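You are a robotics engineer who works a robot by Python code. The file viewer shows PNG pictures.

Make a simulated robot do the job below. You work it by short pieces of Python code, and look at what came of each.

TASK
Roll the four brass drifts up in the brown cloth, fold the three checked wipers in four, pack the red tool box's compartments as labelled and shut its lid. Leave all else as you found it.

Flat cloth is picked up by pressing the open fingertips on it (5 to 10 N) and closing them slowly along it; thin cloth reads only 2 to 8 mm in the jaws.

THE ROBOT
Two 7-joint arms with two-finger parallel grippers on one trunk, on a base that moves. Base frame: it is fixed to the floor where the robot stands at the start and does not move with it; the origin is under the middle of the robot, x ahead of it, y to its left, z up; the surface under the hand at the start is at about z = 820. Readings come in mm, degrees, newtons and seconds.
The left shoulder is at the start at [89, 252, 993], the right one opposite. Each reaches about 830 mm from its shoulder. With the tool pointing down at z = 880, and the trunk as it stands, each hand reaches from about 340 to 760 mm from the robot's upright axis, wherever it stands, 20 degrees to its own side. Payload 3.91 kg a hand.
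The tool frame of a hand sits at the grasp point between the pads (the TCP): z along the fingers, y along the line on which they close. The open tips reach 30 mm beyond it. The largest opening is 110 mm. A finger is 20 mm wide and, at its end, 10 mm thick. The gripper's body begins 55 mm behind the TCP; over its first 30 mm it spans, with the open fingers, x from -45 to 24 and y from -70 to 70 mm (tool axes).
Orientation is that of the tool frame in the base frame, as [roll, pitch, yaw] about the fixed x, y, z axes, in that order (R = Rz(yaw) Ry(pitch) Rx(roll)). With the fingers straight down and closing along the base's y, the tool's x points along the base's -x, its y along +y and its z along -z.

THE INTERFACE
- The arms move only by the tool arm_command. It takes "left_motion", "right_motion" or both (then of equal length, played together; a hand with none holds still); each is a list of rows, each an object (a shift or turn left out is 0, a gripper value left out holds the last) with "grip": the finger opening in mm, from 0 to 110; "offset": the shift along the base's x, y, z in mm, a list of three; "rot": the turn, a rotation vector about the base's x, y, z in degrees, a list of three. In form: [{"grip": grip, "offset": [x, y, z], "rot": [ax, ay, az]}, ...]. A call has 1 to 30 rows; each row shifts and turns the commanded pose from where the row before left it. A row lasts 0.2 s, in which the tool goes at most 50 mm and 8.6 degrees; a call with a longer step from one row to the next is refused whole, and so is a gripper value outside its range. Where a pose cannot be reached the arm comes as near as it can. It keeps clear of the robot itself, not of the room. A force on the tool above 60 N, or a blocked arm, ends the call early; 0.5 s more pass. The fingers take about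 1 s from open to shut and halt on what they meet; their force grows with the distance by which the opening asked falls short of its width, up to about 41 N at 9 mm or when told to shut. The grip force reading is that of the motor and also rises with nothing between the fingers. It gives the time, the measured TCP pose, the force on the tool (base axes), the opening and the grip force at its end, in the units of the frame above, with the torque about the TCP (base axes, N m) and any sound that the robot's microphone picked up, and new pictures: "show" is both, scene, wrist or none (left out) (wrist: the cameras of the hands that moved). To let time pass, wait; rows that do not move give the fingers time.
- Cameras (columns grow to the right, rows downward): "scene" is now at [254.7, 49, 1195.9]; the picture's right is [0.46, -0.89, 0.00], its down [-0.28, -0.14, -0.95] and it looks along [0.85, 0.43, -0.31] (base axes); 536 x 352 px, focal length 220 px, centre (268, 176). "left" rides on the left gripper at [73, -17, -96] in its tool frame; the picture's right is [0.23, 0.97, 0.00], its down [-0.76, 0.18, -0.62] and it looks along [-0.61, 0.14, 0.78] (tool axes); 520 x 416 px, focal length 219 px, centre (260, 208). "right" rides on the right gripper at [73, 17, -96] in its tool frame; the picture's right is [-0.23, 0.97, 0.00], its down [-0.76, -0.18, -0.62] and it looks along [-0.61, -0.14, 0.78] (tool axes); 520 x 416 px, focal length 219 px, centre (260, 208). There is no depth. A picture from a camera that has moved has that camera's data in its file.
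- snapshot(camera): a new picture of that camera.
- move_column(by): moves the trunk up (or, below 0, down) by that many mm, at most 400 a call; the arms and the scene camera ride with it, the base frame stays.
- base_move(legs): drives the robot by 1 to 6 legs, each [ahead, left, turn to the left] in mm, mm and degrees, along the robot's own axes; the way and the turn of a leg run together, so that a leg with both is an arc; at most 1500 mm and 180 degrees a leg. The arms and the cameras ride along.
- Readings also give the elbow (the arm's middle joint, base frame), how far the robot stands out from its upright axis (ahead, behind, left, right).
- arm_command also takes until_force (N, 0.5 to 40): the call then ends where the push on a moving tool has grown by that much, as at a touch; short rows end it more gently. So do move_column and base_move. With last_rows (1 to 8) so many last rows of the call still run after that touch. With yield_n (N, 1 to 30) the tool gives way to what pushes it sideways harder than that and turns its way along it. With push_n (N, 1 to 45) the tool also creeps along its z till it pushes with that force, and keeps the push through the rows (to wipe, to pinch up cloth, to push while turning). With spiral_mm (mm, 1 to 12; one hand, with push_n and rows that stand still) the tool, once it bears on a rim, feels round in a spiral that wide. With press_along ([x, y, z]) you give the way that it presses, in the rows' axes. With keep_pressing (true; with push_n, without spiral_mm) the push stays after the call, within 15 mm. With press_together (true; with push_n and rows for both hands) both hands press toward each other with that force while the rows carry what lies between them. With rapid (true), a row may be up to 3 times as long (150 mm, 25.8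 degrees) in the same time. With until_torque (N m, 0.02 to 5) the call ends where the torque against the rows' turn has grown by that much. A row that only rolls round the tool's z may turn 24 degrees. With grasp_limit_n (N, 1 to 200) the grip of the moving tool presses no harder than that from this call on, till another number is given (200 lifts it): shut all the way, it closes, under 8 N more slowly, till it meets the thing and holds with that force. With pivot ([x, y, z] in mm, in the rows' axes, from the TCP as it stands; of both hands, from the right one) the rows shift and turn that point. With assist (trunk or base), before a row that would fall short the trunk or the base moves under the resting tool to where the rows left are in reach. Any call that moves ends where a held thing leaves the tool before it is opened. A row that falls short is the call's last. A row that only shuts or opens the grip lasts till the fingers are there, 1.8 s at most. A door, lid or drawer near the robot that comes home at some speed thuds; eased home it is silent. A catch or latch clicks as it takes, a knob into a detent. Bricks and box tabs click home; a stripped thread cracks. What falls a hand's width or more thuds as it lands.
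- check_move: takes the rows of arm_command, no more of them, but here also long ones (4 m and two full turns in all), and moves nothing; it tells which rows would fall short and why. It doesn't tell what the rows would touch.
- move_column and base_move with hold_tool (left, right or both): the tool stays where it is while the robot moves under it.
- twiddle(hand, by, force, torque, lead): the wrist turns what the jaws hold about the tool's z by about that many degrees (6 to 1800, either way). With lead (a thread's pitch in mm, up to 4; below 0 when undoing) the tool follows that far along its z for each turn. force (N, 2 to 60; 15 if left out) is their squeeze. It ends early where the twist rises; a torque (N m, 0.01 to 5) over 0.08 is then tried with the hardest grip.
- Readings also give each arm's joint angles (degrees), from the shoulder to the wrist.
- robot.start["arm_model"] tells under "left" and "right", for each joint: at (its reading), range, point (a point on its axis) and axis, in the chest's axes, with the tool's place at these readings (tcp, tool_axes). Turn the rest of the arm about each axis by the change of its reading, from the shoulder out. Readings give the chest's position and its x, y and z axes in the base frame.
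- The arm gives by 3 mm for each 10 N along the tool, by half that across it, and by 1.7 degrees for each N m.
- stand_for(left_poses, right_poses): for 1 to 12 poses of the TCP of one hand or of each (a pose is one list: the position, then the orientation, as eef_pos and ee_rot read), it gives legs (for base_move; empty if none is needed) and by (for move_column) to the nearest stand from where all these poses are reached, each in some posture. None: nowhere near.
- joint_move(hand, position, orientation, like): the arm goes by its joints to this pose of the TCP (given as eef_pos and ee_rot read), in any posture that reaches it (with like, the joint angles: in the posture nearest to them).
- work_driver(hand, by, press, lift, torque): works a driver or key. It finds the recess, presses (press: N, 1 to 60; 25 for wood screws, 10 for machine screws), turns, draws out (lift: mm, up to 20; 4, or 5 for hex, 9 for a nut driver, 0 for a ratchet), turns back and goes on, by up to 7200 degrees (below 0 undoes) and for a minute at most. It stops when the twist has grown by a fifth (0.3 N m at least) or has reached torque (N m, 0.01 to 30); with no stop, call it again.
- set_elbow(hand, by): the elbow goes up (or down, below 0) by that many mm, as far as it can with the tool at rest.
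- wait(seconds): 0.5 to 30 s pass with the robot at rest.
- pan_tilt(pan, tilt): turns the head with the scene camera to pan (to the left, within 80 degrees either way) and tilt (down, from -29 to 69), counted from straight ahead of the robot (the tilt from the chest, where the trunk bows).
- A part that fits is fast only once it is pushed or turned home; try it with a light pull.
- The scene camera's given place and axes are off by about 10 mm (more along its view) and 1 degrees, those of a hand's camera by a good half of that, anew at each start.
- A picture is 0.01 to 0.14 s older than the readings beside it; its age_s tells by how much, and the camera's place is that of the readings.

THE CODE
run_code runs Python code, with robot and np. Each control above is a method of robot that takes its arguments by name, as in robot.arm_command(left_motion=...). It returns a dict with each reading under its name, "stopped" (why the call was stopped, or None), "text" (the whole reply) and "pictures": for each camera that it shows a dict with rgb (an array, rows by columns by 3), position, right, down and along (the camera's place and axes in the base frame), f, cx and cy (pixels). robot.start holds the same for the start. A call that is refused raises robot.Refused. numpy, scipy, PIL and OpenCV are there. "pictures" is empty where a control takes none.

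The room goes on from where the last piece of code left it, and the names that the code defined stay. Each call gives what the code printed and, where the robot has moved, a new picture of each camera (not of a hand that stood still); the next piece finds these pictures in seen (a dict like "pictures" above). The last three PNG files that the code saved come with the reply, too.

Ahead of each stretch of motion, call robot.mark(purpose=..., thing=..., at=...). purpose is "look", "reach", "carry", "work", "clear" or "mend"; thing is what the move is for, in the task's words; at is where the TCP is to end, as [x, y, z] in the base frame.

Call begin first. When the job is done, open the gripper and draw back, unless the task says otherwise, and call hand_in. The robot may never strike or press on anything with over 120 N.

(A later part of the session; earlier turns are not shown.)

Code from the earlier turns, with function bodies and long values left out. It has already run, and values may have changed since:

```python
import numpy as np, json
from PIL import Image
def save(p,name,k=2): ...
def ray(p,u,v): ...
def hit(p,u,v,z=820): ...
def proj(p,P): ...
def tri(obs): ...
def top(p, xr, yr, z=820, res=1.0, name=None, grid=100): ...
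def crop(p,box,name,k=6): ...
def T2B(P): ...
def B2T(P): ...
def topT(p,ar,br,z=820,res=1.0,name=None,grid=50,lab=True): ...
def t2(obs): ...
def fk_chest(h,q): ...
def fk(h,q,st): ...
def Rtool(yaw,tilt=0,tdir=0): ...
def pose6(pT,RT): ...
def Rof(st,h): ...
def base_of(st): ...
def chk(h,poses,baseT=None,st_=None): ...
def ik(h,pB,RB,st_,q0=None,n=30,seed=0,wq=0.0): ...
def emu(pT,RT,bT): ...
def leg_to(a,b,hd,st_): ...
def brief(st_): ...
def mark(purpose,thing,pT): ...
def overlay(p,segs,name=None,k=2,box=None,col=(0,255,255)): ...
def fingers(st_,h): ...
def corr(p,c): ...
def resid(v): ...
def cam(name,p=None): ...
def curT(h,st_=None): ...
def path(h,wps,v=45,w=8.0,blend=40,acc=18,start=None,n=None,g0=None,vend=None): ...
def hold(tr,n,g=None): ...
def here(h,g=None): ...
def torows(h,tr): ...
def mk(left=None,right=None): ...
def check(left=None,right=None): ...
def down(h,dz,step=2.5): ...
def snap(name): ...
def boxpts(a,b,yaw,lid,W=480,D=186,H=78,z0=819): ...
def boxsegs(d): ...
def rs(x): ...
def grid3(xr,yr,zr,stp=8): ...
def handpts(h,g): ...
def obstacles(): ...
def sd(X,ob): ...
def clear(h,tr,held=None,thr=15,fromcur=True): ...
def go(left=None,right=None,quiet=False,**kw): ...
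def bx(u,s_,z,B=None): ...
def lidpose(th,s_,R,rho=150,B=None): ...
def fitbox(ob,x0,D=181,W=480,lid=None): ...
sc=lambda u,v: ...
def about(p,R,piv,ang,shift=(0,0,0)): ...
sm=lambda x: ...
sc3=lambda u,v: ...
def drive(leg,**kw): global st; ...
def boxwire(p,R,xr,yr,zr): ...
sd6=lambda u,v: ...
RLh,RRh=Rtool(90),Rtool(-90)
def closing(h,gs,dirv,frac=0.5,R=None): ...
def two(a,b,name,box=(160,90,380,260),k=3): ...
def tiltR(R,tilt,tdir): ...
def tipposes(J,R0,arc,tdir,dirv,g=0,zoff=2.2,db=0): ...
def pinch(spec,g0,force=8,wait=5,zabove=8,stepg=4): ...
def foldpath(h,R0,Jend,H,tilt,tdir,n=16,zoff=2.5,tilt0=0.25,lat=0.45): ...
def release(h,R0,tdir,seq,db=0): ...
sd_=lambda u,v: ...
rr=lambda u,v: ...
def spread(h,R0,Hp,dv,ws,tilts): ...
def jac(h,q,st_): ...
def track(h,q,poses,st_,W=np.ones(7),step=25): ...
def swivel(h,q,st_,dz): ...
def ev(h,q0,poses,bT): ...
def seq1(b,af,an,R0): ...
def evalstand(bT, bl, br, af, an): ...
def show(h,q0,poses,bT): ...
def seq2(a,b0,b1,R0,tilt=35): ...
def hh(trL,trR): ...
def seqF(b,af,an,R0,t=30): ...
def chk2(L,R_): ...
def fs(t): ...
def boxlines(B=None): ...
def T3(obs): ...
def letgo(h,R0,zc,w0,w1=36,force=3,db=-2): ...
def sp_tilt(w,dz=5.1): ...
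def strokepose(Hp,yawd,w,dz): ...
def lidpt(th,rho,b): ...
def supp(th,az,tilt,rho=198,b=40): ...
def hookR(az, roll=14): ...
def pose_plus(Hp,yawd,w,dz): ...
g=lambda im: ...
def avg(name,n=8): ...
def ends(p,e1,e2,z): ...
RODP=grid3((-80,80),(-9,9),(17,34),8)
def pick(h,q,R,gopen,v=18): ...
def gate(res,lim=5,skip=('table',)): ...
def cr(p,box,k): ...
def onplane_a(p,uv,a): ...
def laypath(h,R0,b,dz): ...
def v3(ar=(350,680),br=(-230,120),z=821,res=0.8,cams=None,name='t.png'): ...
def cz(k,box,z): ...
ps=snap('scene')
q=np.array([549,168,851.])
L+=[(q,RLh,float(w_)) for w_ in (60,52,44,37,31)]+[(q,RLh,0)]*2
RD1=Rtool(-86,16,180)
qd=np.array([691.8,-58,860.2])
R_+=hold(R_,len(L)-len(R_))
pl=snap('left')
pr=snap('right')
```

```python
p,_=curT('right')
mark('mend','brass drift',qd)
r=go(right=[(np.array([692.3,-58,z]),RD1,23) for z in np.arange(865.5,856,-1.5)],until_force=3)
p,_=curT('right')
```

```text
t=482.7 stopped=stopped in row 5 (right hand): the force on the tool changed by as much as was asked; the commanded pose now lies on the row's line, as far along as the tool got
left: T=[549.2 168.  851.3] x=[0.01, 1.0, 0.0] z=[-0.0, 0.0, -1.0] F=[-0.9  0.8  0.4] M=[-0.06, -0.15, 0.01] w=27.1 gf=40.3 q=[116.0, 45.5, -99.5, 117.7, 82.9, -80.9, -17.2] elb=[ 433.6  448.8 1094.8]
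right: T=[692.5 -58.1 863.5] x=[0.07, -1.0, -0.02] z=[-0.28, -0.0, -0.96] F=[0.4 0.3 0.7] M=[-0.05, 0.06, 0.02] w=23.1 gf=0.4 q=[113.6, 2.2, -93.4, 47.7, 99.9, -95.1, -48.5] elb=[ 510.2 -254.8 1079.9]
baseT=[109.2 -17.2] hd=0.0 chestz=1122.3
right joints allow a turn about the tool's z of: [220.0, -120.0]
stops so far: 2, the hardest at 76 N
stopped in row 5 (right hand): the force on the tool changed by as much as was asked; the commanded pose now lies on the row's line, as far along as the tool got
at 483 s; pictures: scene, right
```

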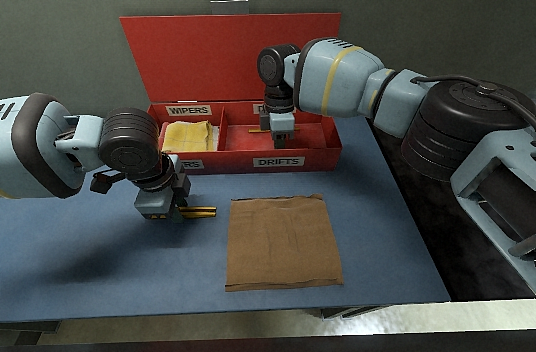

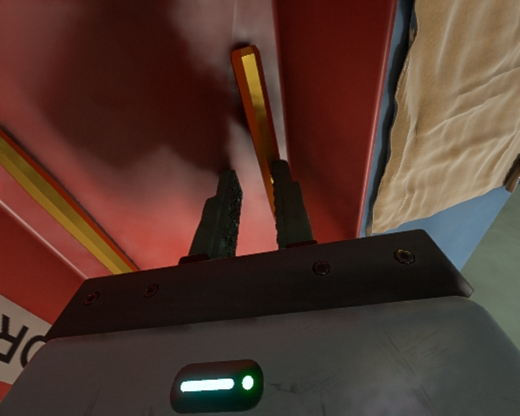

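```python
zt=861.6
R_=[(np.array([692.5,-58,zt]),RD1,23)]*2+path('right',[((722,-56,zt),RD1,23)],start=(np.array([692.5,-58,zt]),RD1),v=4.5,acc=2.5)
RV=Rtool(-86)
R_+=path('right',[((719,-56,874),RD1,24),((703,-57,880),RV,26)],start=R_[-1][:2],g0=23,v=16,acc=8,blend=8)
L=path('left',[((547,160,880),RLh,0),((470,-36,884),RLh,0),((467,-46,862),RLh,0)],v=30,acc=9,blend=20,n=len(R_))
print(len(L),len(R_),hh(L,R_))
gate(clear('left',L,held=grid3((-80,80),(-15,15),(17,34),8)));clear('right',R_)
if check(left=L,right=R_):
    mark('mend','brass drifts',(467,-46,853))
    r=go(left=L,right=R_)
    ps=snap('scene');pl=snap('left');pr=snap('right')
    Image.fromarray(g(np.vstack([topT(pl,(380,600),(-180,80),z=821,res=0.35,grid=10),topT(pr,(640,760),(-200,60),z=829,res=0.35,grid=10)]))).save('t.png')
```

```text
16 16 [132, 130, 126, 117, 103, 93, 87, 87, 93, 102, 111, 117, 118, 106, 96, 93]
left clearance: {'fing-table': (7.4, 1), 'held-table': (3.2, 1)}
right clearance: {'fing-front': (2.5, 2), 'fing-table': (8.7, 11)}
rows 16 every row is in reach
t=488.7 stopped=None
left: T=[467.7 -46.5 861.2] x=[0.01, 1.0, 0.0] z=[-0.0, 0.0, -1.0] F=[ 0.2  0.5 -3.6] M=[-0.08, -0.01, 0.01] w=27.1 gf=40.7 q=[115.2, 9.5, -97.5, 112.5, 83.7, -83.8, 13.4] elb=[ 511.5  256.9 1087. ]
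right: T=[702.8 -56.8 879.4] x=[0.07, -1.0, -0.01] z=[0.01, 0.01, -1.0] F=[ 0.5  0.1 -0.2] M=[-0.04, 0.07, 0.01] w=26.1 gf=0.1 q=[117.4, 9.7, -95.6, 67.1, 90.8, -83.6, -36.7] elb=[ 510.5 -298.7 1101.1]
baseT=[109.1 -17.3] hd=0.0 chestz=1122.0
left joints allow a turn about the tool's z of: [180.0, -160.0]
right joints allow a turn about the tool's z of: [210.0, -130.0]
stops so far: 2, the hardest at 76 N
at 490 s; pictures: scene, right, left, t.png
```

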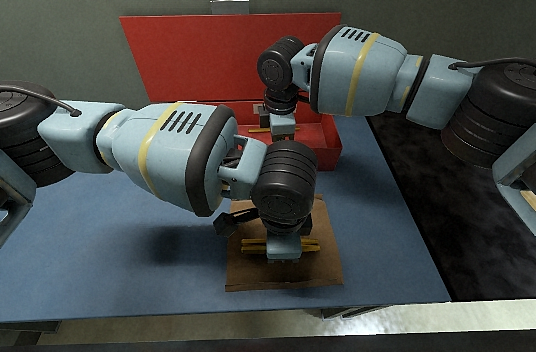

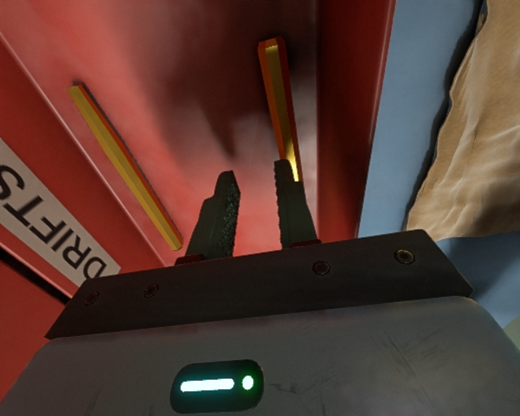

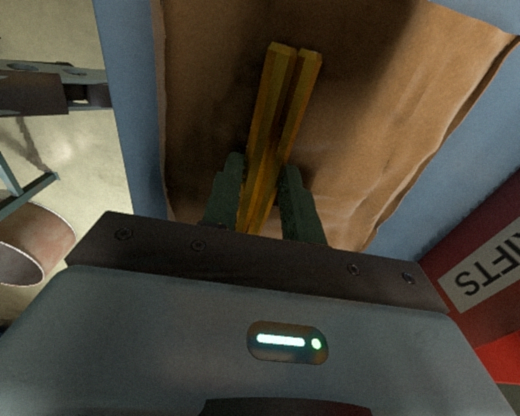

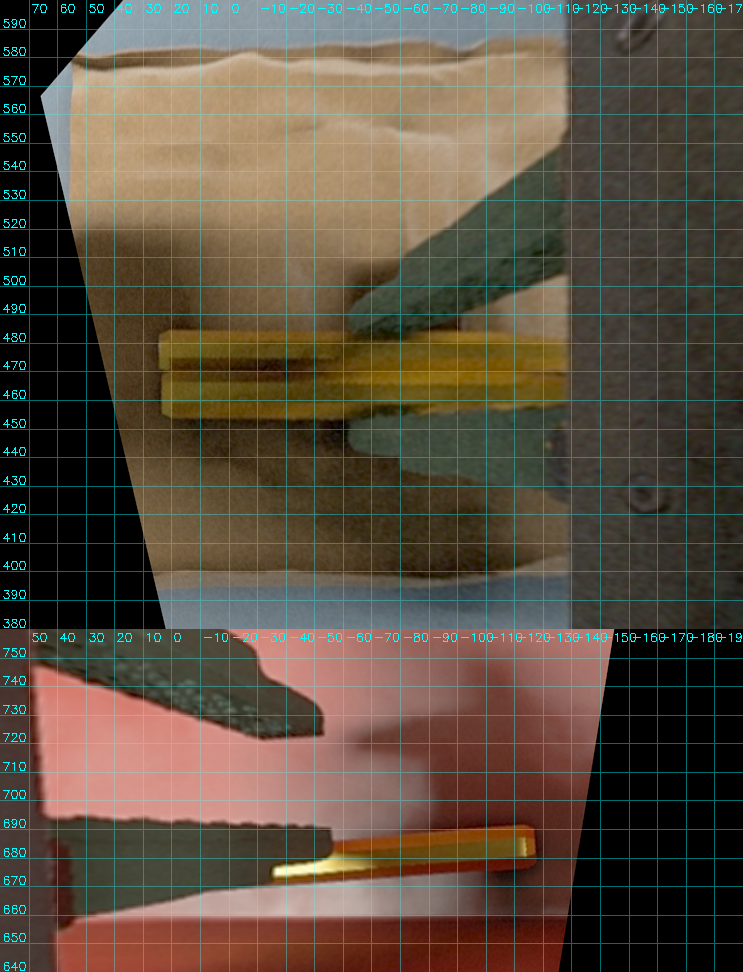

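```python
def poseJ(J,th,w,yaw=-86):
    R=Rtool(yaw,th,180);y=R[:,1]*np.sign(R[0,1]);return (np.array(J,float)+y*w/2-30*R[:,2]+[0,0,2.6],R,float(w))
q1=poseJ((672.6,-58,842),16,21)
R_=path('right',[q1],v=14,acc=7,w=5)
L=path('left',[((467.7,-46.5,855),RLh,0)],v=3,acc=2,n=len(R_))
print(len(L),len(R_));clear('right',R_)
mark('mend','brass drifts',(467.7,-46.5,852))
go(left=L,right=R_,quiet=True)
r=go(left=down('left',5,1.25),until_force=4)
```

```text
6 6
right clearance: {'fing-front': (1.7, 6)}
t=493.0 stopped=None
left: T=[467.6 -46.1 851.8] x=[-0.0, 1.0, 0.0] z=[0.0, 0.0, -1.0] F=[-0.7  1.1  2.6] M=[-0.01, -0.01, 0.01] w=27.1 gf=40.9 q=[114.4, 9.4, -98.4, 112.3, 82.2, -83.3, 13.9] elb=[ 511.1  256.2 1081.9]
right: T=[690.9 -57.3 871.3] x=[0.07, -1.0, -0.02] z=[-0.28, -0.0, -0.96] F=[0.4 0.  0.3] M=[-0.03, 0.06, 0.02] w=20.1 gf=0.1 q=[114.1, 2.4, -92.8, 48.6, 100.0, -96.0, -47.6] elb=[ 510.3 -257.2 1082.9]
baseT=[109.2 -17.2] hd=0.0 chestz=1122.0
left joints allow a turn about the tool's z of: [180.0, -170.0]
stops so far: 2, the hardest at 76 N
at 493 s; pictures: scene, right, left
```

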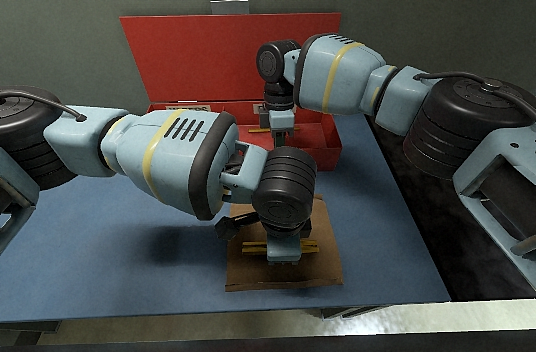

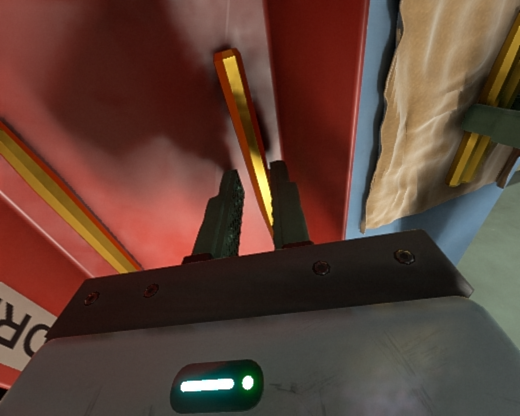

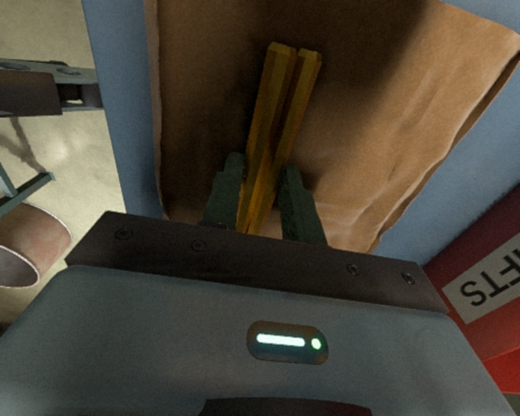

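```python
mark('mend','brass drift',poseJ((672.6,-58,831),16,21)[0])
r=go(right=[poseJ((672.8,-58,z),16,21) for z in np.arange(840,829,-1.5)],until_force=3)
pr=snap('right')
Image.fromarray(g(topT(pr,(640,760),(-150,60),z=829,res=0.25,grid=10))).save('t.png')
```

```text
t=495.6 stopped=stopped in row 7 (right hand): the force on the tool changed by as much as was asked; the commanded pose now lies on the row's line, as far along as the tool got
left: T=[467.4 -45.8 851.8] x=[-0.0, 1.0, 0.0] z=[0.0, 0.0, -1.0] F=[-0.7  0.6  0.2] M=[-0.04, -0.08, 0.01] w=27.1 gf=41.2 q=[114.4, 9.4, -98.4, 112.4, 82.2, -83.4, 14.0] elb=[ 511.5  257.2 1082. ]
right: T=[690.6 -57.4 861.7] x=[0.07, -1.0, -0.02] z=[-0.27, 0.0, -0.96] F=[ 0.4 -0.3  0.6] M=[-0.01, 0.1, 0.01] w=20.1 gf=0.7 q=[113.2, 2.9, -92.7, 49.2, 99.2, -94.7, -47.6] elb=[ 509.6 -258.9 1078. ]
baseT=[109.2 -17.2] hd=0.0 chestz=1121.9
right joints allow a turn about the tool's z of: [220.0, -120.0]
stops so far: 2, the hardest at 76 N
stopped in row 7 (right hand): the force on the tool changed by as much as was asked; the commanded pose now lies on the row's line, as far along as the tool got
at 496 s; pictures: scene, right, t.png
```

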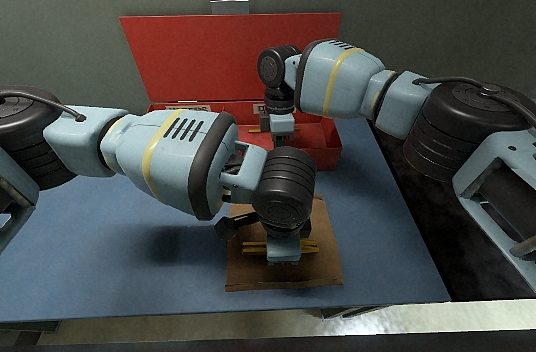

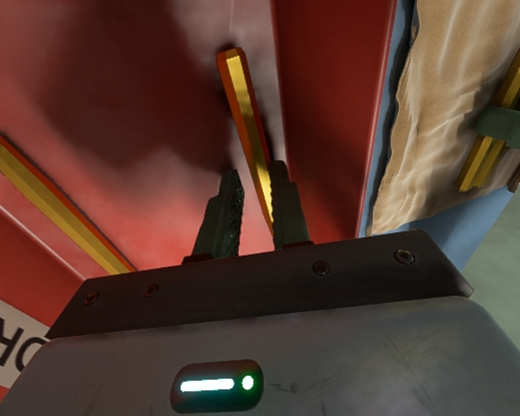

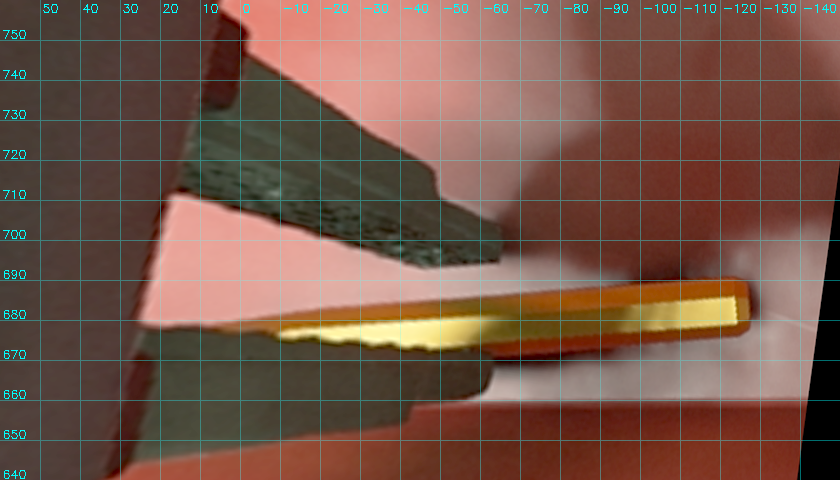

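```python
R_=[poseJ((a_,-57.5+0.06*(a_-673),823.1+(w_+10)*np.sin(np.radians(th))+1.0),th,w_) for a_,th,w_ in [(674,16,21),(677,15,21),(681,12.5,21),(686,9,21),(691,5.5,21),(695,2,21),(697,0,21)]]
qg=R_[-1][0]+[-1.5,0,-0.6];RV=R_[-1][1]
R_+=[(qg,RV,21),(qg,RV,16),(qg,RV,0),(qg,RV,0)]
p,_=curT('left');p=np.array([467.5,-46,852.6])
L=[(p,RLh,0),(p,RLh,31),(p,RLh,36),(p+[0,0,3],RLh,40)]
L+=path('left',[(p+[0,0,42],RLh,44),((455,118,905),RLh,60)],start=L[-1][:2],g0=40,v=42,acc=14,blend=25)
n=max(len(L),len(R_));L+=hold(L,n-len(L));R_+=hold(R_,n-len(R_))
print(n,hh(L,R_),qg);clear('right',R_);clear('left',L)
if check(left=L,right=R_):
    mark('mend','brass drift',qg)
    r=go(left=L,right=R_)
    ps=snap('scene');pl=snap('left');pr=snap('right')
    Image.fromarray(g(np.vstack([topT(ps,(430,510),(-150,60),z=827,res=0.25,grid=10),topT(pl,(430,510),(-150,60),z=827,res=0.25,grid=10),topT(pr,(670,750),(-150,60),z=829,res=0.25,grid=10)]))).save('t.png')
```

```text
12 [100, 101, 101, 100, 100, 99, 100, 101, 109, 124, 136, 141] [706.  -55.3 856.1]
right clearance: {'fing-front': (3.3, 1), 'fing-table': (8.1, 8), 'body-front': (14.1, 8)}
left clearance: {'fing-table': (4.6, 1)}
rows 12 every row is in reach
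t=501.0 stopped=None
left: T=[455.6 117.4 905.3] x=[-0.0, 1.0, -0.0] z=[0.0, 0.0, -1.0] F=[-0.1  0.7 -0.1] M=[-0.07, -0.05, 0.0] w=60.4 gf=0.0 q=[119.8, 40.6, -94.0, 135.4, 87.9, -87.1, 5.2] elb=[ 452.7  425.4 1112.1]
right: T=[706.6 -55.7 855.2] x=[0.07, -1.0, 0.01] z=[-0.0, -0.01, -1.0] F=[ 0.5 -0.1  0.1] M=[0.01, 0.1, 0.0] w=14.2 gf=41.4 q=[114.7, 8.2, -94.8, 63.8, 88.5, -83.6, -38.6] elb=[ 510.8 -290.4 1082.1]
baseT=[109.1 -17.3] hd=0.0 chestz=1119.5
left joints allow a turn about the tool's z of: [170.0, -160.0]
right joints allow a turn about the tool's z of: [210.0, -130.0]
stops so far: 2, the hardest at 76 N
at 501 s; pictures: scene, right, left, t.png
```

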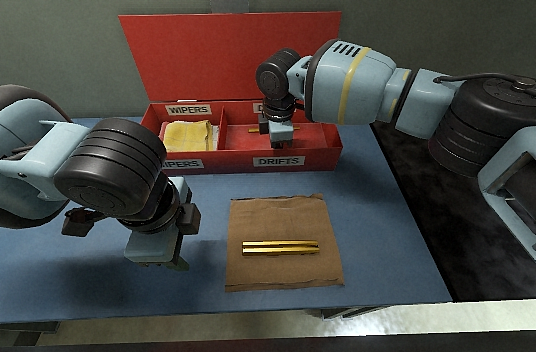

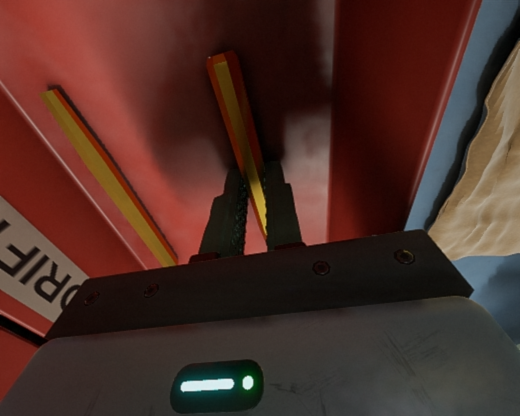

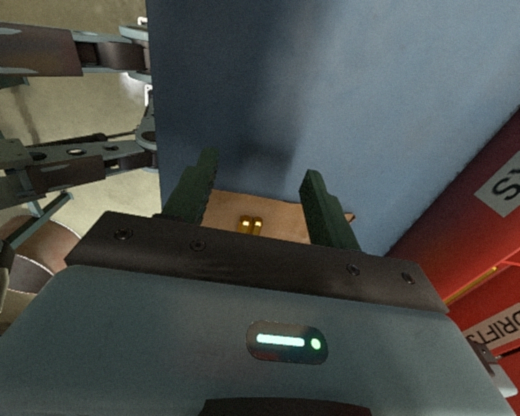

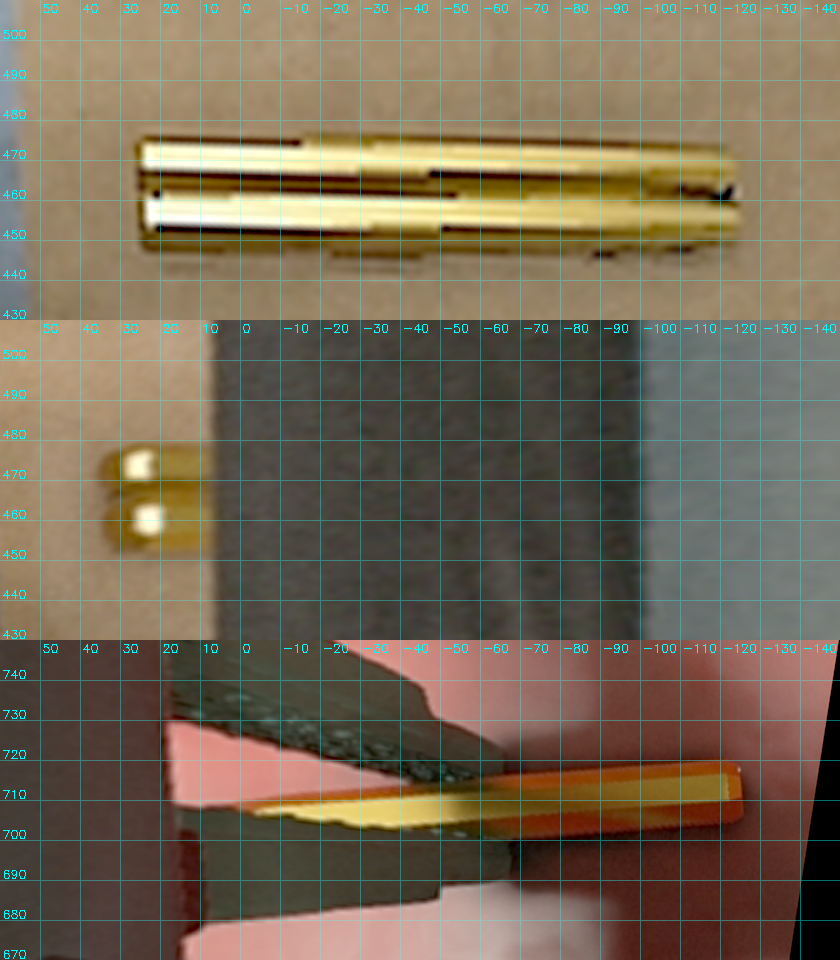

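```python
p,R0=curT('right')
R_=path('right',[(p+[-3,0,108],R0,0),((520,-55,962),RRh,0),((472,-55,915),RRh,0),((471,-55,876),RRh,0)],v=45,acc=12,blend=40)
gate(clear('right',R_,held=RODP,thr=20));print(hh(here('left'),R_))
if check(right=R_):
    mark('mend','brass drift',(471,-55,865))
    r=go(right=R_+hold(R_,1))
    ps=snap('scene');pl=snap('left');pr=snap('right')
    Image.fromarray(g(np.vstack([topT(pr,(435,505),(-150,60),z=832,res=0.2,grid=10),topT(pr,(435,505),(-150,60),z=832+11+14,res=0.2,grid=10)]))).save('t.png')
    Image.fromarray(cr(pl,(190,160,320,250),6)).save('l.png')
```

```text
right clearance: {'fing-table': (14.9, 1), 'held-table': (10.6, 1)}
[140, 139, 138, 134, 117, 96, 71, 52, 42, 43, 42, 42, 42]
rows 13 every row is in reach
t=504.0 stopped=None
left: T=[455.6 117.5 905.1] x=[-0.0, 1.0, -0.0] z=[0.0, 0.0, -1.0] F=[-0.4 -0.1  0.4] M=[0.02, -0.04, 0.0] w=60.4 gf=0.1 q=[118.5, 40.5, -95.2, 135.0, 86.5, -86.4, 4.9] elb=[ 451.3  424.9 1117. ]
right: T=[470.9 -54.7 876.5] x=[-0.0, -1.0, -0.0] z=[-0.0, 0.0, -1.0] F=[ 0.3 -0.  -2.1] M=[-0.01, 0.05, 0.01] w=14.2 gf=41.0 q=[115.4, 20.4, -96.8, 120.7, 83.8, -84.6, 10.5] elb=[ 498.3 -360.4 1097.9]
baseT=[109.2 -17.2] hd=0.0 chestz=1128.1
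right joints allow a turn about the tool's z of: [160.0, -180.0]
stops so far: 2, the hardest at 76 N
at 504 s; pictures: scene, right, t.png, l.png
```

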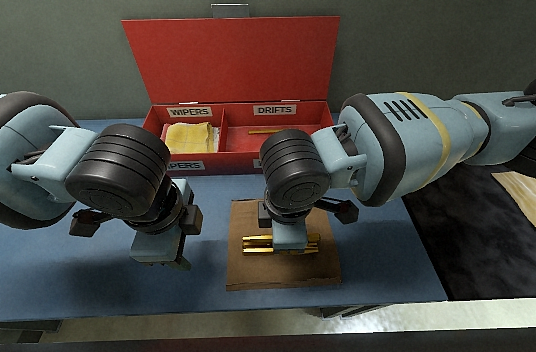

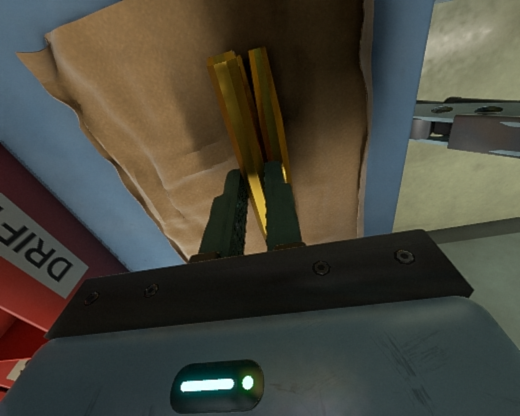

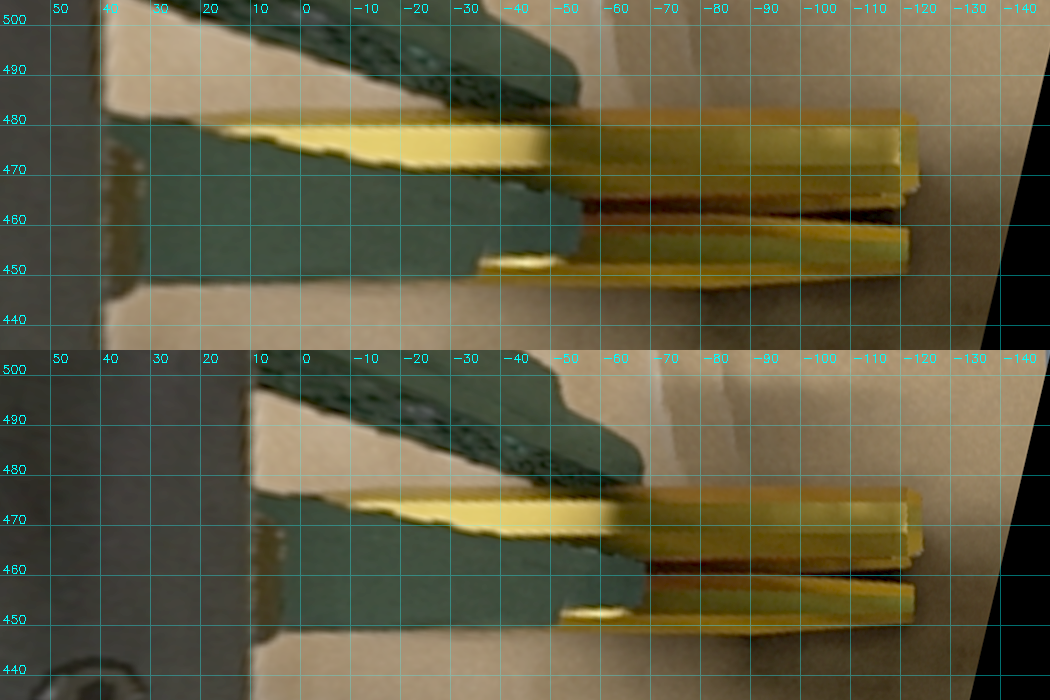

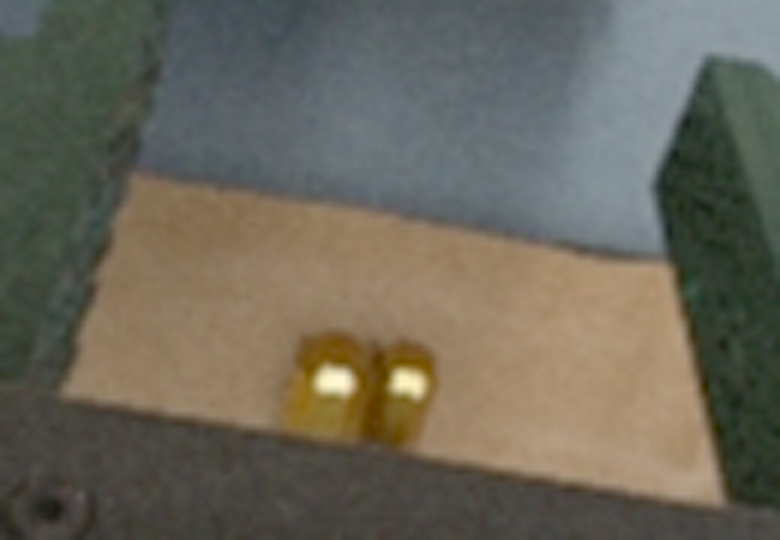

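```python
RS=Rtool(-90.4)
r=go(right=[(np.array([470.2,-55,z]),RS,0) for z in (873,870,868,866.5,865,863.5,862,860.5)],until_force=2.5)
pr=snap('right');ps=snap('scene')
Image.fromarray(g(np.vstack([topT(pr,(435,505),(-150,60),z=832,res=0.2,grid=10),topT(pr,(435,505),(-150,60),z=846,res=0.2,grid=10)]))).save('t.png')
```

```text
t=505.9 stopped=stopped in row 7 (right hand): the force on the tool changed by as much as was asked; the commanded pose now lies on the row's line, as far along as the tool got
left: T=[455.6 117.5 905.1] x=[-0.0, 1.0, 0.0] z=[-0.0, 0.0, -1.0] F=[-0.2 -0.   0.4] M=[0.02, -0.03, 0.01] w=60.4 gf=0.0 q=[118.5, 40.5, -95.2, 135.0, 86.5, -86.4, 4.9] elb=[ 451.3  424.9 1117. ]
right: T=[470.1 -55.3 865.4] x=[-0.01, -1.0, -0.0] z=[0.01, 0.0, -1.0] F=[ 0.4 -0.1 -1.9] M=[0.01, 0.07, 0.01] w=14.2 gf=41.1 q=[114.3, 20.4, -97.9, 120.8, 81.6, -84.0, 11.4] elb=[ 497.3 -360.1 1092. ]
baseT=[109.2 -17.2] hd=0.0 chestz=1128.1
right joints allow a turn about the tool's z of: [170.0, -180.0]
stops so far: 2, the hardest at 76 N
stopped in row 7 (right hand): the force on the tool changed by as much as was asked; the commanded pose now lies on the row's line, as far along as the tool got
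at 506 s; pictures: scene, right, t.png
```

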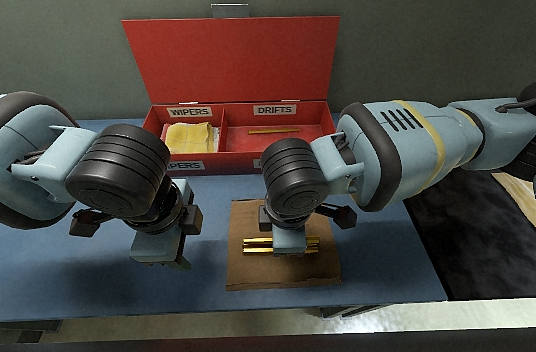

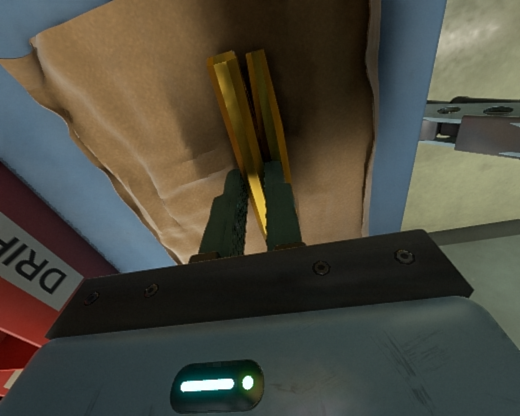

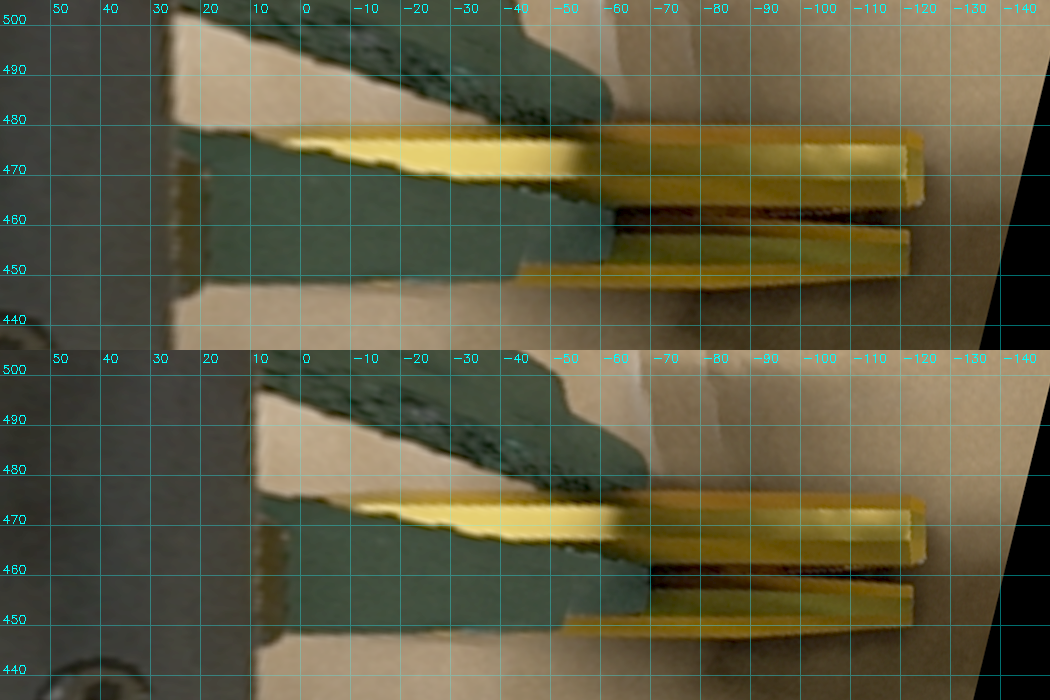

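```python
p=np.array([470.1,-55.2,864.8])
R4=Rtool(-87.7,22,0);C4=np.array([801.5,-43,829.5+2.6]);q4=C4-30*R4[:,2];h4=q4-42*R4[:,2]
R_=[(p,RS,0),(p,RS,14),(p,RS,17.5),(p+[0,0,1],RS,21),(p+[0,0,8],RS,23)]
R_+=path('right',[(p+[0,0,50],RS,25),((600,-48,950),Rtool(-88,12,0),26),((748,-43,948),R4,26),(h4,R4,26)],start=R_[-1][:2],g0=23,v=45,acc=14,blend=35)
gate(clear('right',R_,thr=20));clear('right',[(h4,R4,26),(q4,R4,26)],fromcur=False,thr=20)
print(check(right=R_+[(h4+(q4-h4)*t,R4,26) for t in (.5,1)]))
```

```text
right clearance: {'fing-front': (16.8, 13), 'fing-table': (16.8, 3)}
right clearance: {'fing-back': (11.6, 1), 'fing-table': (5.3, 1), 'body-lid': (11.8, 1)}
rows 19 every row is in reach
True
at 506 s; pictures: scene
```

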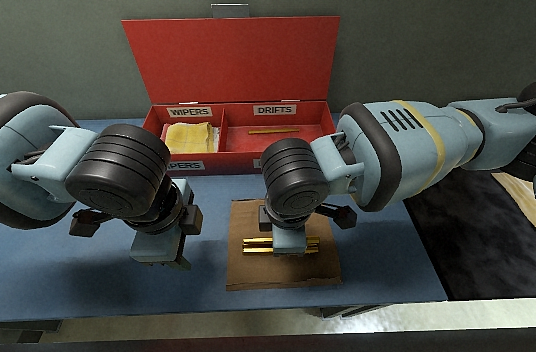

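```python
mark('mend','brass drift',q4)
r=go(right=R_)
pr=snap('right');ps=snap('scene');pl=snap('left')
Image.fromarray(g(np.vstack([topT(ps,(435,505),(-150,60),z=835,res=0.2,grid=10),topT(pr,(765,845),(-150,60),z=829.5,res=0.2,grid=10)]))).save('t.png')
Image.fromarray(cr(pl,(190,160,320,250),6)).save('l.png')
```

```text
t=509.7 stopped=None
left: T=[455.5 117.5 905.2] x=[-0.0, 1.0, -0.0] z=[0.0, 0.0, -1.0] F=[-1.   0.8  0.5] M=[-0.05, -0.15, 0.01] w=60.4 gf=0.1 q=[118.6, 40.5, -95.1, 135.0, 86.5, -86.4, 4.9] elb=[ 451.3  424.7 1116. ]
right: T=[774.7 -42.6 898.5] x=[0.04, -1.0, 0.02] z=[0.37, -0.0, -0.93] F=[ 0.1  0.1 -0.4] M=[0.0, 0.01, 0.01] w=27.1 gf=0.1 q=[117.1, 6.5, -96.3, 63.3, 72.7, -72.3, -31.9] elb=[ 511.  -280.8 1108.1]
baseT=[109.1 -17.3] hd=0.0 chestz=1127.7
right joints allow a turn about the tool's z of: [210.0, -140.0]
stops so far: 2, the hardest at 76 N
at 510 s; pictures: scene, right, t.png, l.png
```

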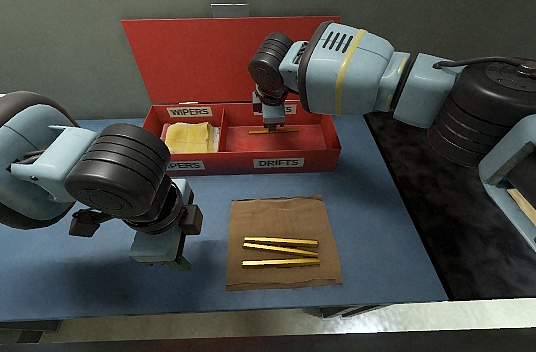

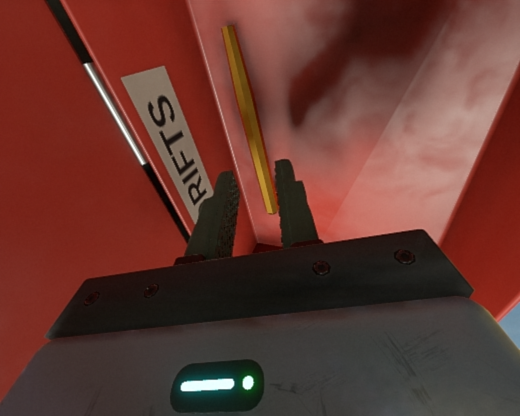

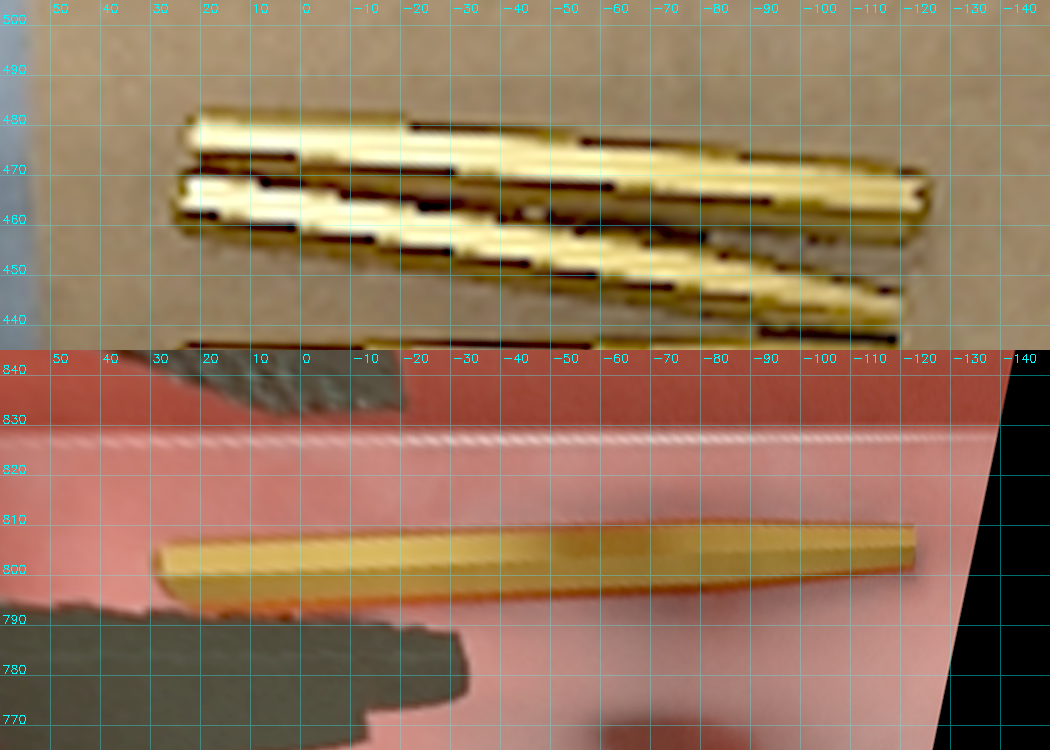

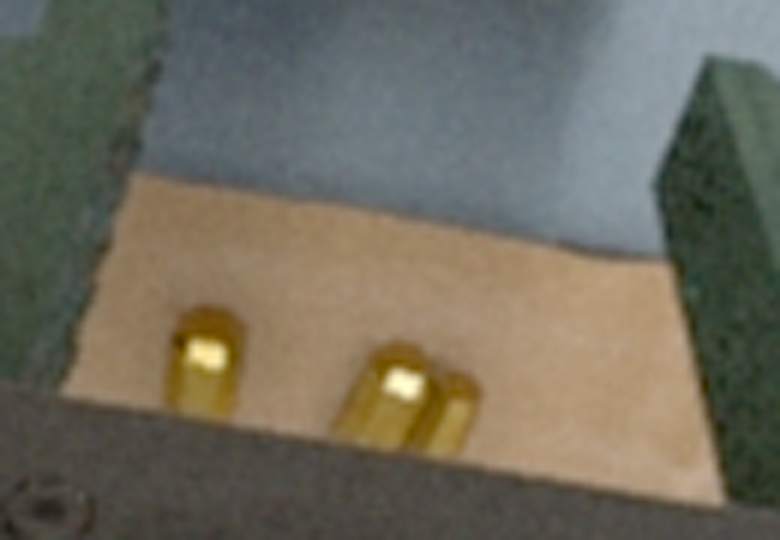

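```python
ps=avg('scene',6)
Image.fromarray(g(topT(ps,(380,600),(-170,70),z=828,res=0.25,grid=10))).save('t.png')
print(r['text'][-400:])
```

```text
-84.1, 1108.1]
right joints allow a turn about the tool's z of: [210.0, -140.0]
trunk travel left (down, up): [-383.0, 132.0]
robot x, y, heading: [108.3, 22.0, 20.5]
stands out: [700.0, 300.0, 510.0, 330.0]
chest position: [156.5, 37.5, 1127.7]
chest axes: [[0.825, 0.3061, -0.4751], [-0.3479, 0.9375, 0.0], [0.4455, 0.1653, 0.8799]]
head pan, tilt: [-1.7, 53.7]
stops so far: 2, the hardest at 76 N
at 510 s; pictures: t.png
```

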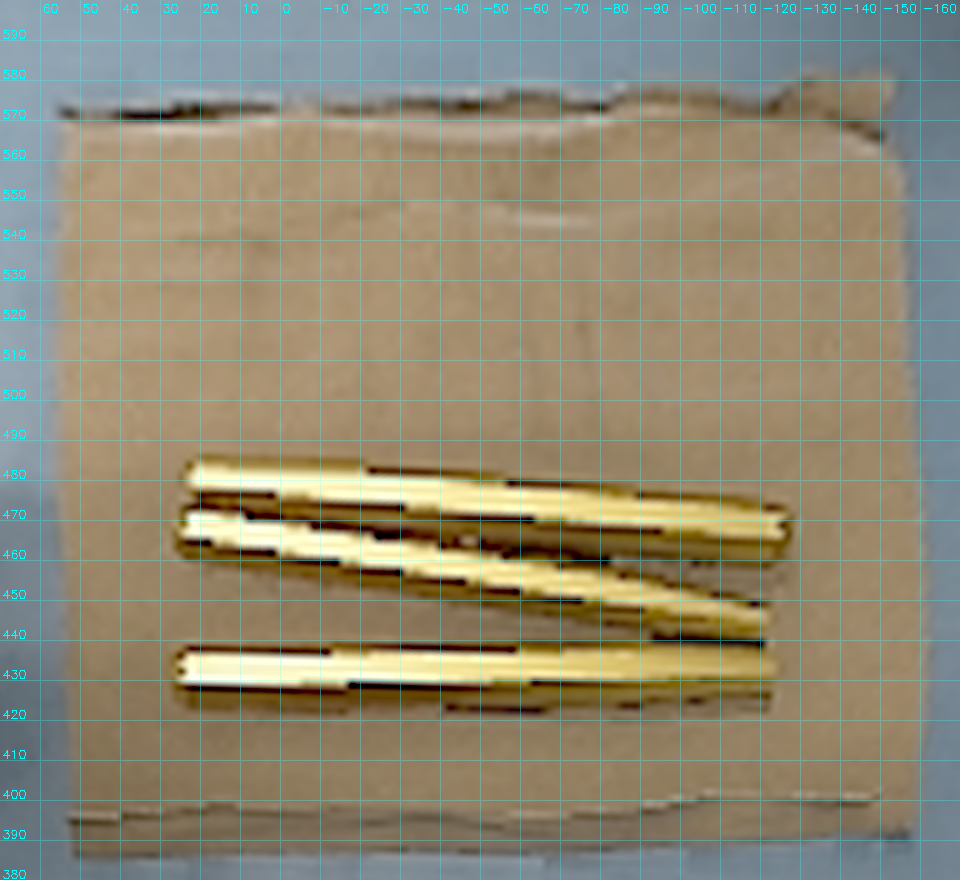

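```python
R4=Rtool(-87.5,22,0);C4=np.array([802,-43,829.5+2.6]);q4=C4-30*R4[:,2]
RP=Rtool(85.5)
L=path('left',[((470,0,905),RP,40),((472.5,-28,892),RP,38),((472.5,-28,872),RP,38)],v=34,acc=12,blend=20)
R_=path('right',[(q4-8*R4[:,2],R4,26)],v=10,acc=5,n=len(L))
print(hh(L,R_));gate(clear('left',L));clear('right',R_)
if check(left=L,right=R_):
    mark('mend','brass drifts',(472.5,-28,852))
    go(left=L,right=R_,quiet=True)
    r=go(right=[(q4-d*R4[:,2],R4,26) for d in (6,4,2.5,1,-0.5,-2)],until_force=3)
    pl=snap('left');pr=snap('right')
    Image.fromarray(g(np.vstack([topT(pl,(410,510),(-150,60),z=828,res=0.2,grid=10),topT(pr,(765,845),(-150,60),z=829.5,res=0.2,grid=10)]))).save('t.png')
```

```text
[148, 141, 135, 129, 124, 125, 128, 128]
left clearance: {}
right clearance: {'fing-back': (14.1, 8), 'fing-table': (12.7, 8)}
rows 8 every row is in reach
t=513.6 stopped=stopped in row 6 (right hand): the force on the tool changed by as much as was asked; the commanded pose now lies on the row's line, as far along as the tool got
left: T=[472.6 -27.9 871.5] x=[0.07, 1.0, -0.0] z=[-0.0, -0.0, -1.0] F=[-0.4  0.8  0.1] M=[-0.08, -0.09, 0.01] w=39.6 gf=0.0 q=[114.4, 13.0, -96.7, 114.4, 83.6, -84.6, 7.8] elb=[ 508.5  277.6 1093.1]
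right: T=[790.3 -43.1 859.6] x=[0.04, -1.0, 0.01] z=[0.38, 0.01, -0.92] F=[-0.2 -0.2  0. ] M=[0.02, 0.01, 0.01] w=27.1 gf=0.2 q=[112.8, 4.0, -96.8, 56.1, 70.7, -67.7, -34.9] elb=[ 508.9 -266.2 1083.9]
baseT=[109.2 -17.2] hd=0.0 chestz=1128.5
right joints allow a turn about the tool's z of: [240.0, -140.0]
stops so far: 2, the hardest at 76 N
stopped in row 6 (right hand): the force on the tool changed by as much as was asked; the commanded pose now lies on the row's line, as far along as the tool got
at 514 s; pictures: scene, right, left, t.png
```

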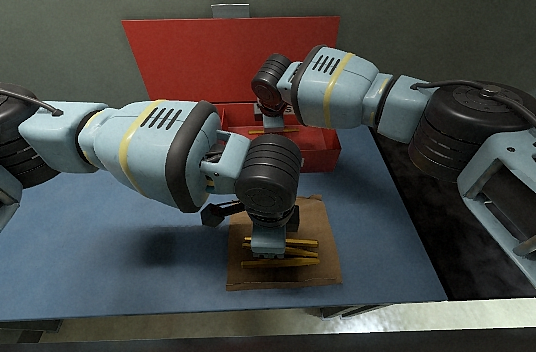

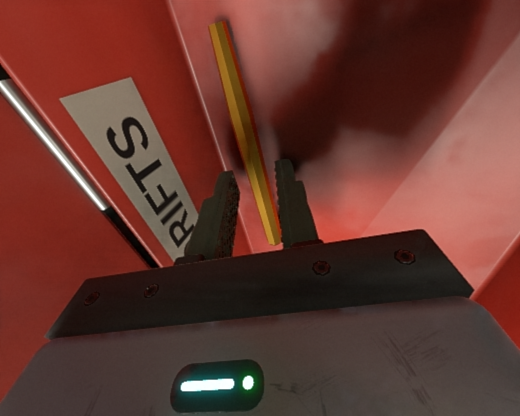

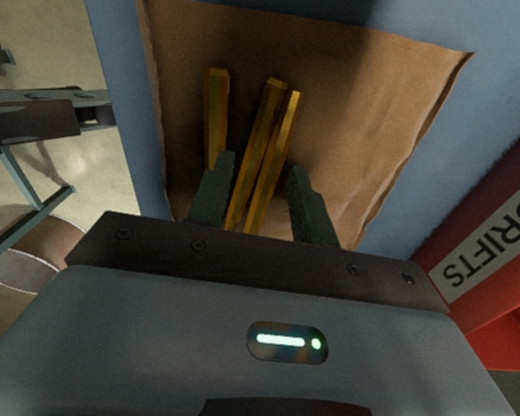

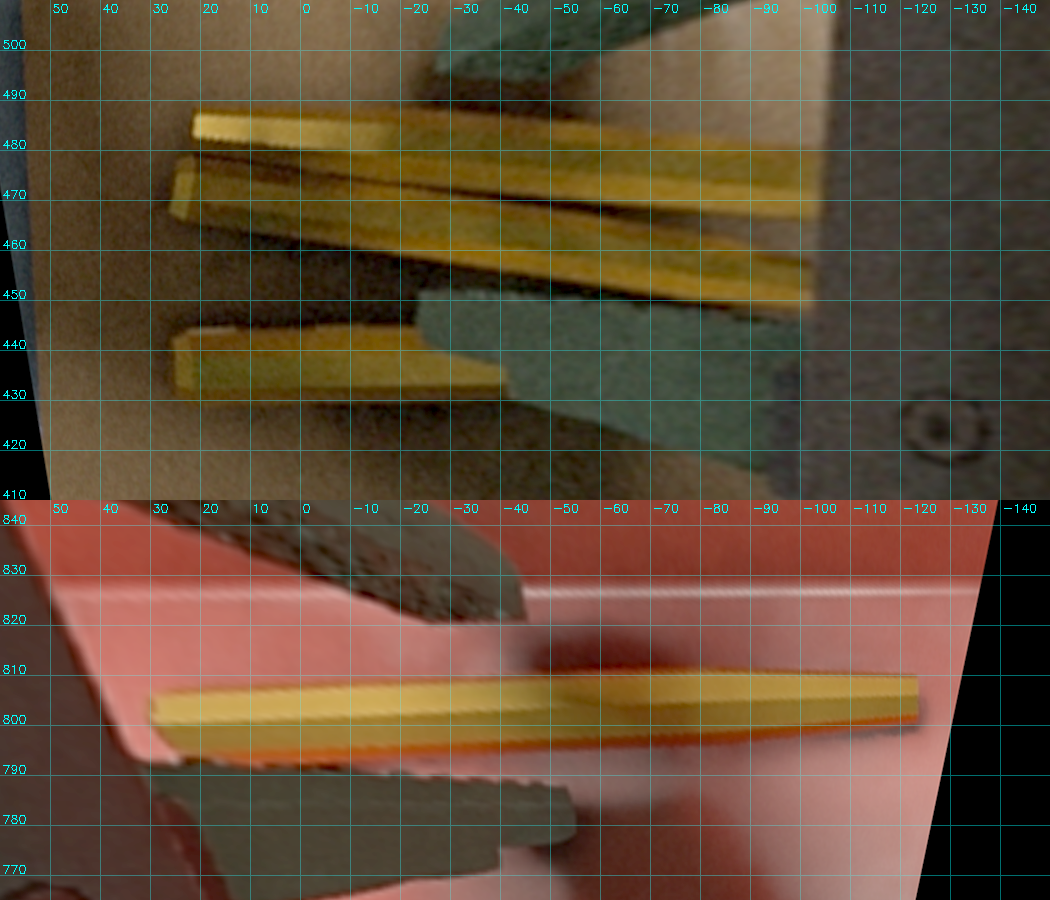

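```python
q=np.array([476.3,-28,853.])
L=[(np.array([475.5,-28,868.]),RP,39),(np.array([476.3,-28,863.]),RP,39),(np.array([476.3,-28,858.]),RP,39),(np.array([476.3,-28,854.5]),RP,39),(q,RP,39),(q+[-1,0,0],RP,35),(q+[-2,0,0],RP,31),(q+[-2,0,0],RP,0),(q+[-2,0,0],RP,0)]
p=np.array([790.6,-43,859.2])
R_=[(p,R4,26),(p+[0.3,0,-1.2],R4,21),(p+[0.6,0,-2.1],R4,16),(p+[0.7,0,-2.3],R4,0)];R_+=hold(R_,len(L)-len(R_))
mark('mend','brass drifts',q)
r=go(left=L,right=R_)
pl=snap('left');pr=snap('right')
Image.fromarray(g(np.vstack([topT(pl,(410,510),(-150,60),z=828,res=0.2,grid=10),topT(pr,(765,845),(-150,60),z=829.5,res=0.2,grid=10)]))).save('t.png')
```

```text
t=520.8 stopped=None
left: T=[473.8 -28.5 853.1] x=[0.07, 1.0, 0.0] z=[0.0, -0.0, -1.0] F=[ 0.3  0.4 -0.5] M=[-0.02, -0.09, 0.01] w=27.1 gf=41.2 q=[112.7, 12.7, -98.3, 113.4, 81.1, -83.5, 7.4] elb=[ 506.8  276.  1081.9]
right: T=[790.6 -42.6 862.9] x=[0.04, -1.0, 0.01] z=[0.38, 0.0, -0.93] F=[-3.2 -1.1 10. ] M=[0.1, -0.02, 0.03] w=0.0 gf=32.2 q=[113.0, 3.6, -96.5, 55.4, 70.9, -68.2, -35.5] elb=[ 509.  -263.9 1085.1]
baseT=[109.2 -17.2] hd=0.0 chestz=1128.5
left joints allow a turn about the tool's z of: [180.0, -170.0]
right joints allow a turn about the tool's z of: [240.0, -130.0]
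stops so far: 2, the hardest at 76 N
at 522 s; pictures: scene, right, left, t.png
```

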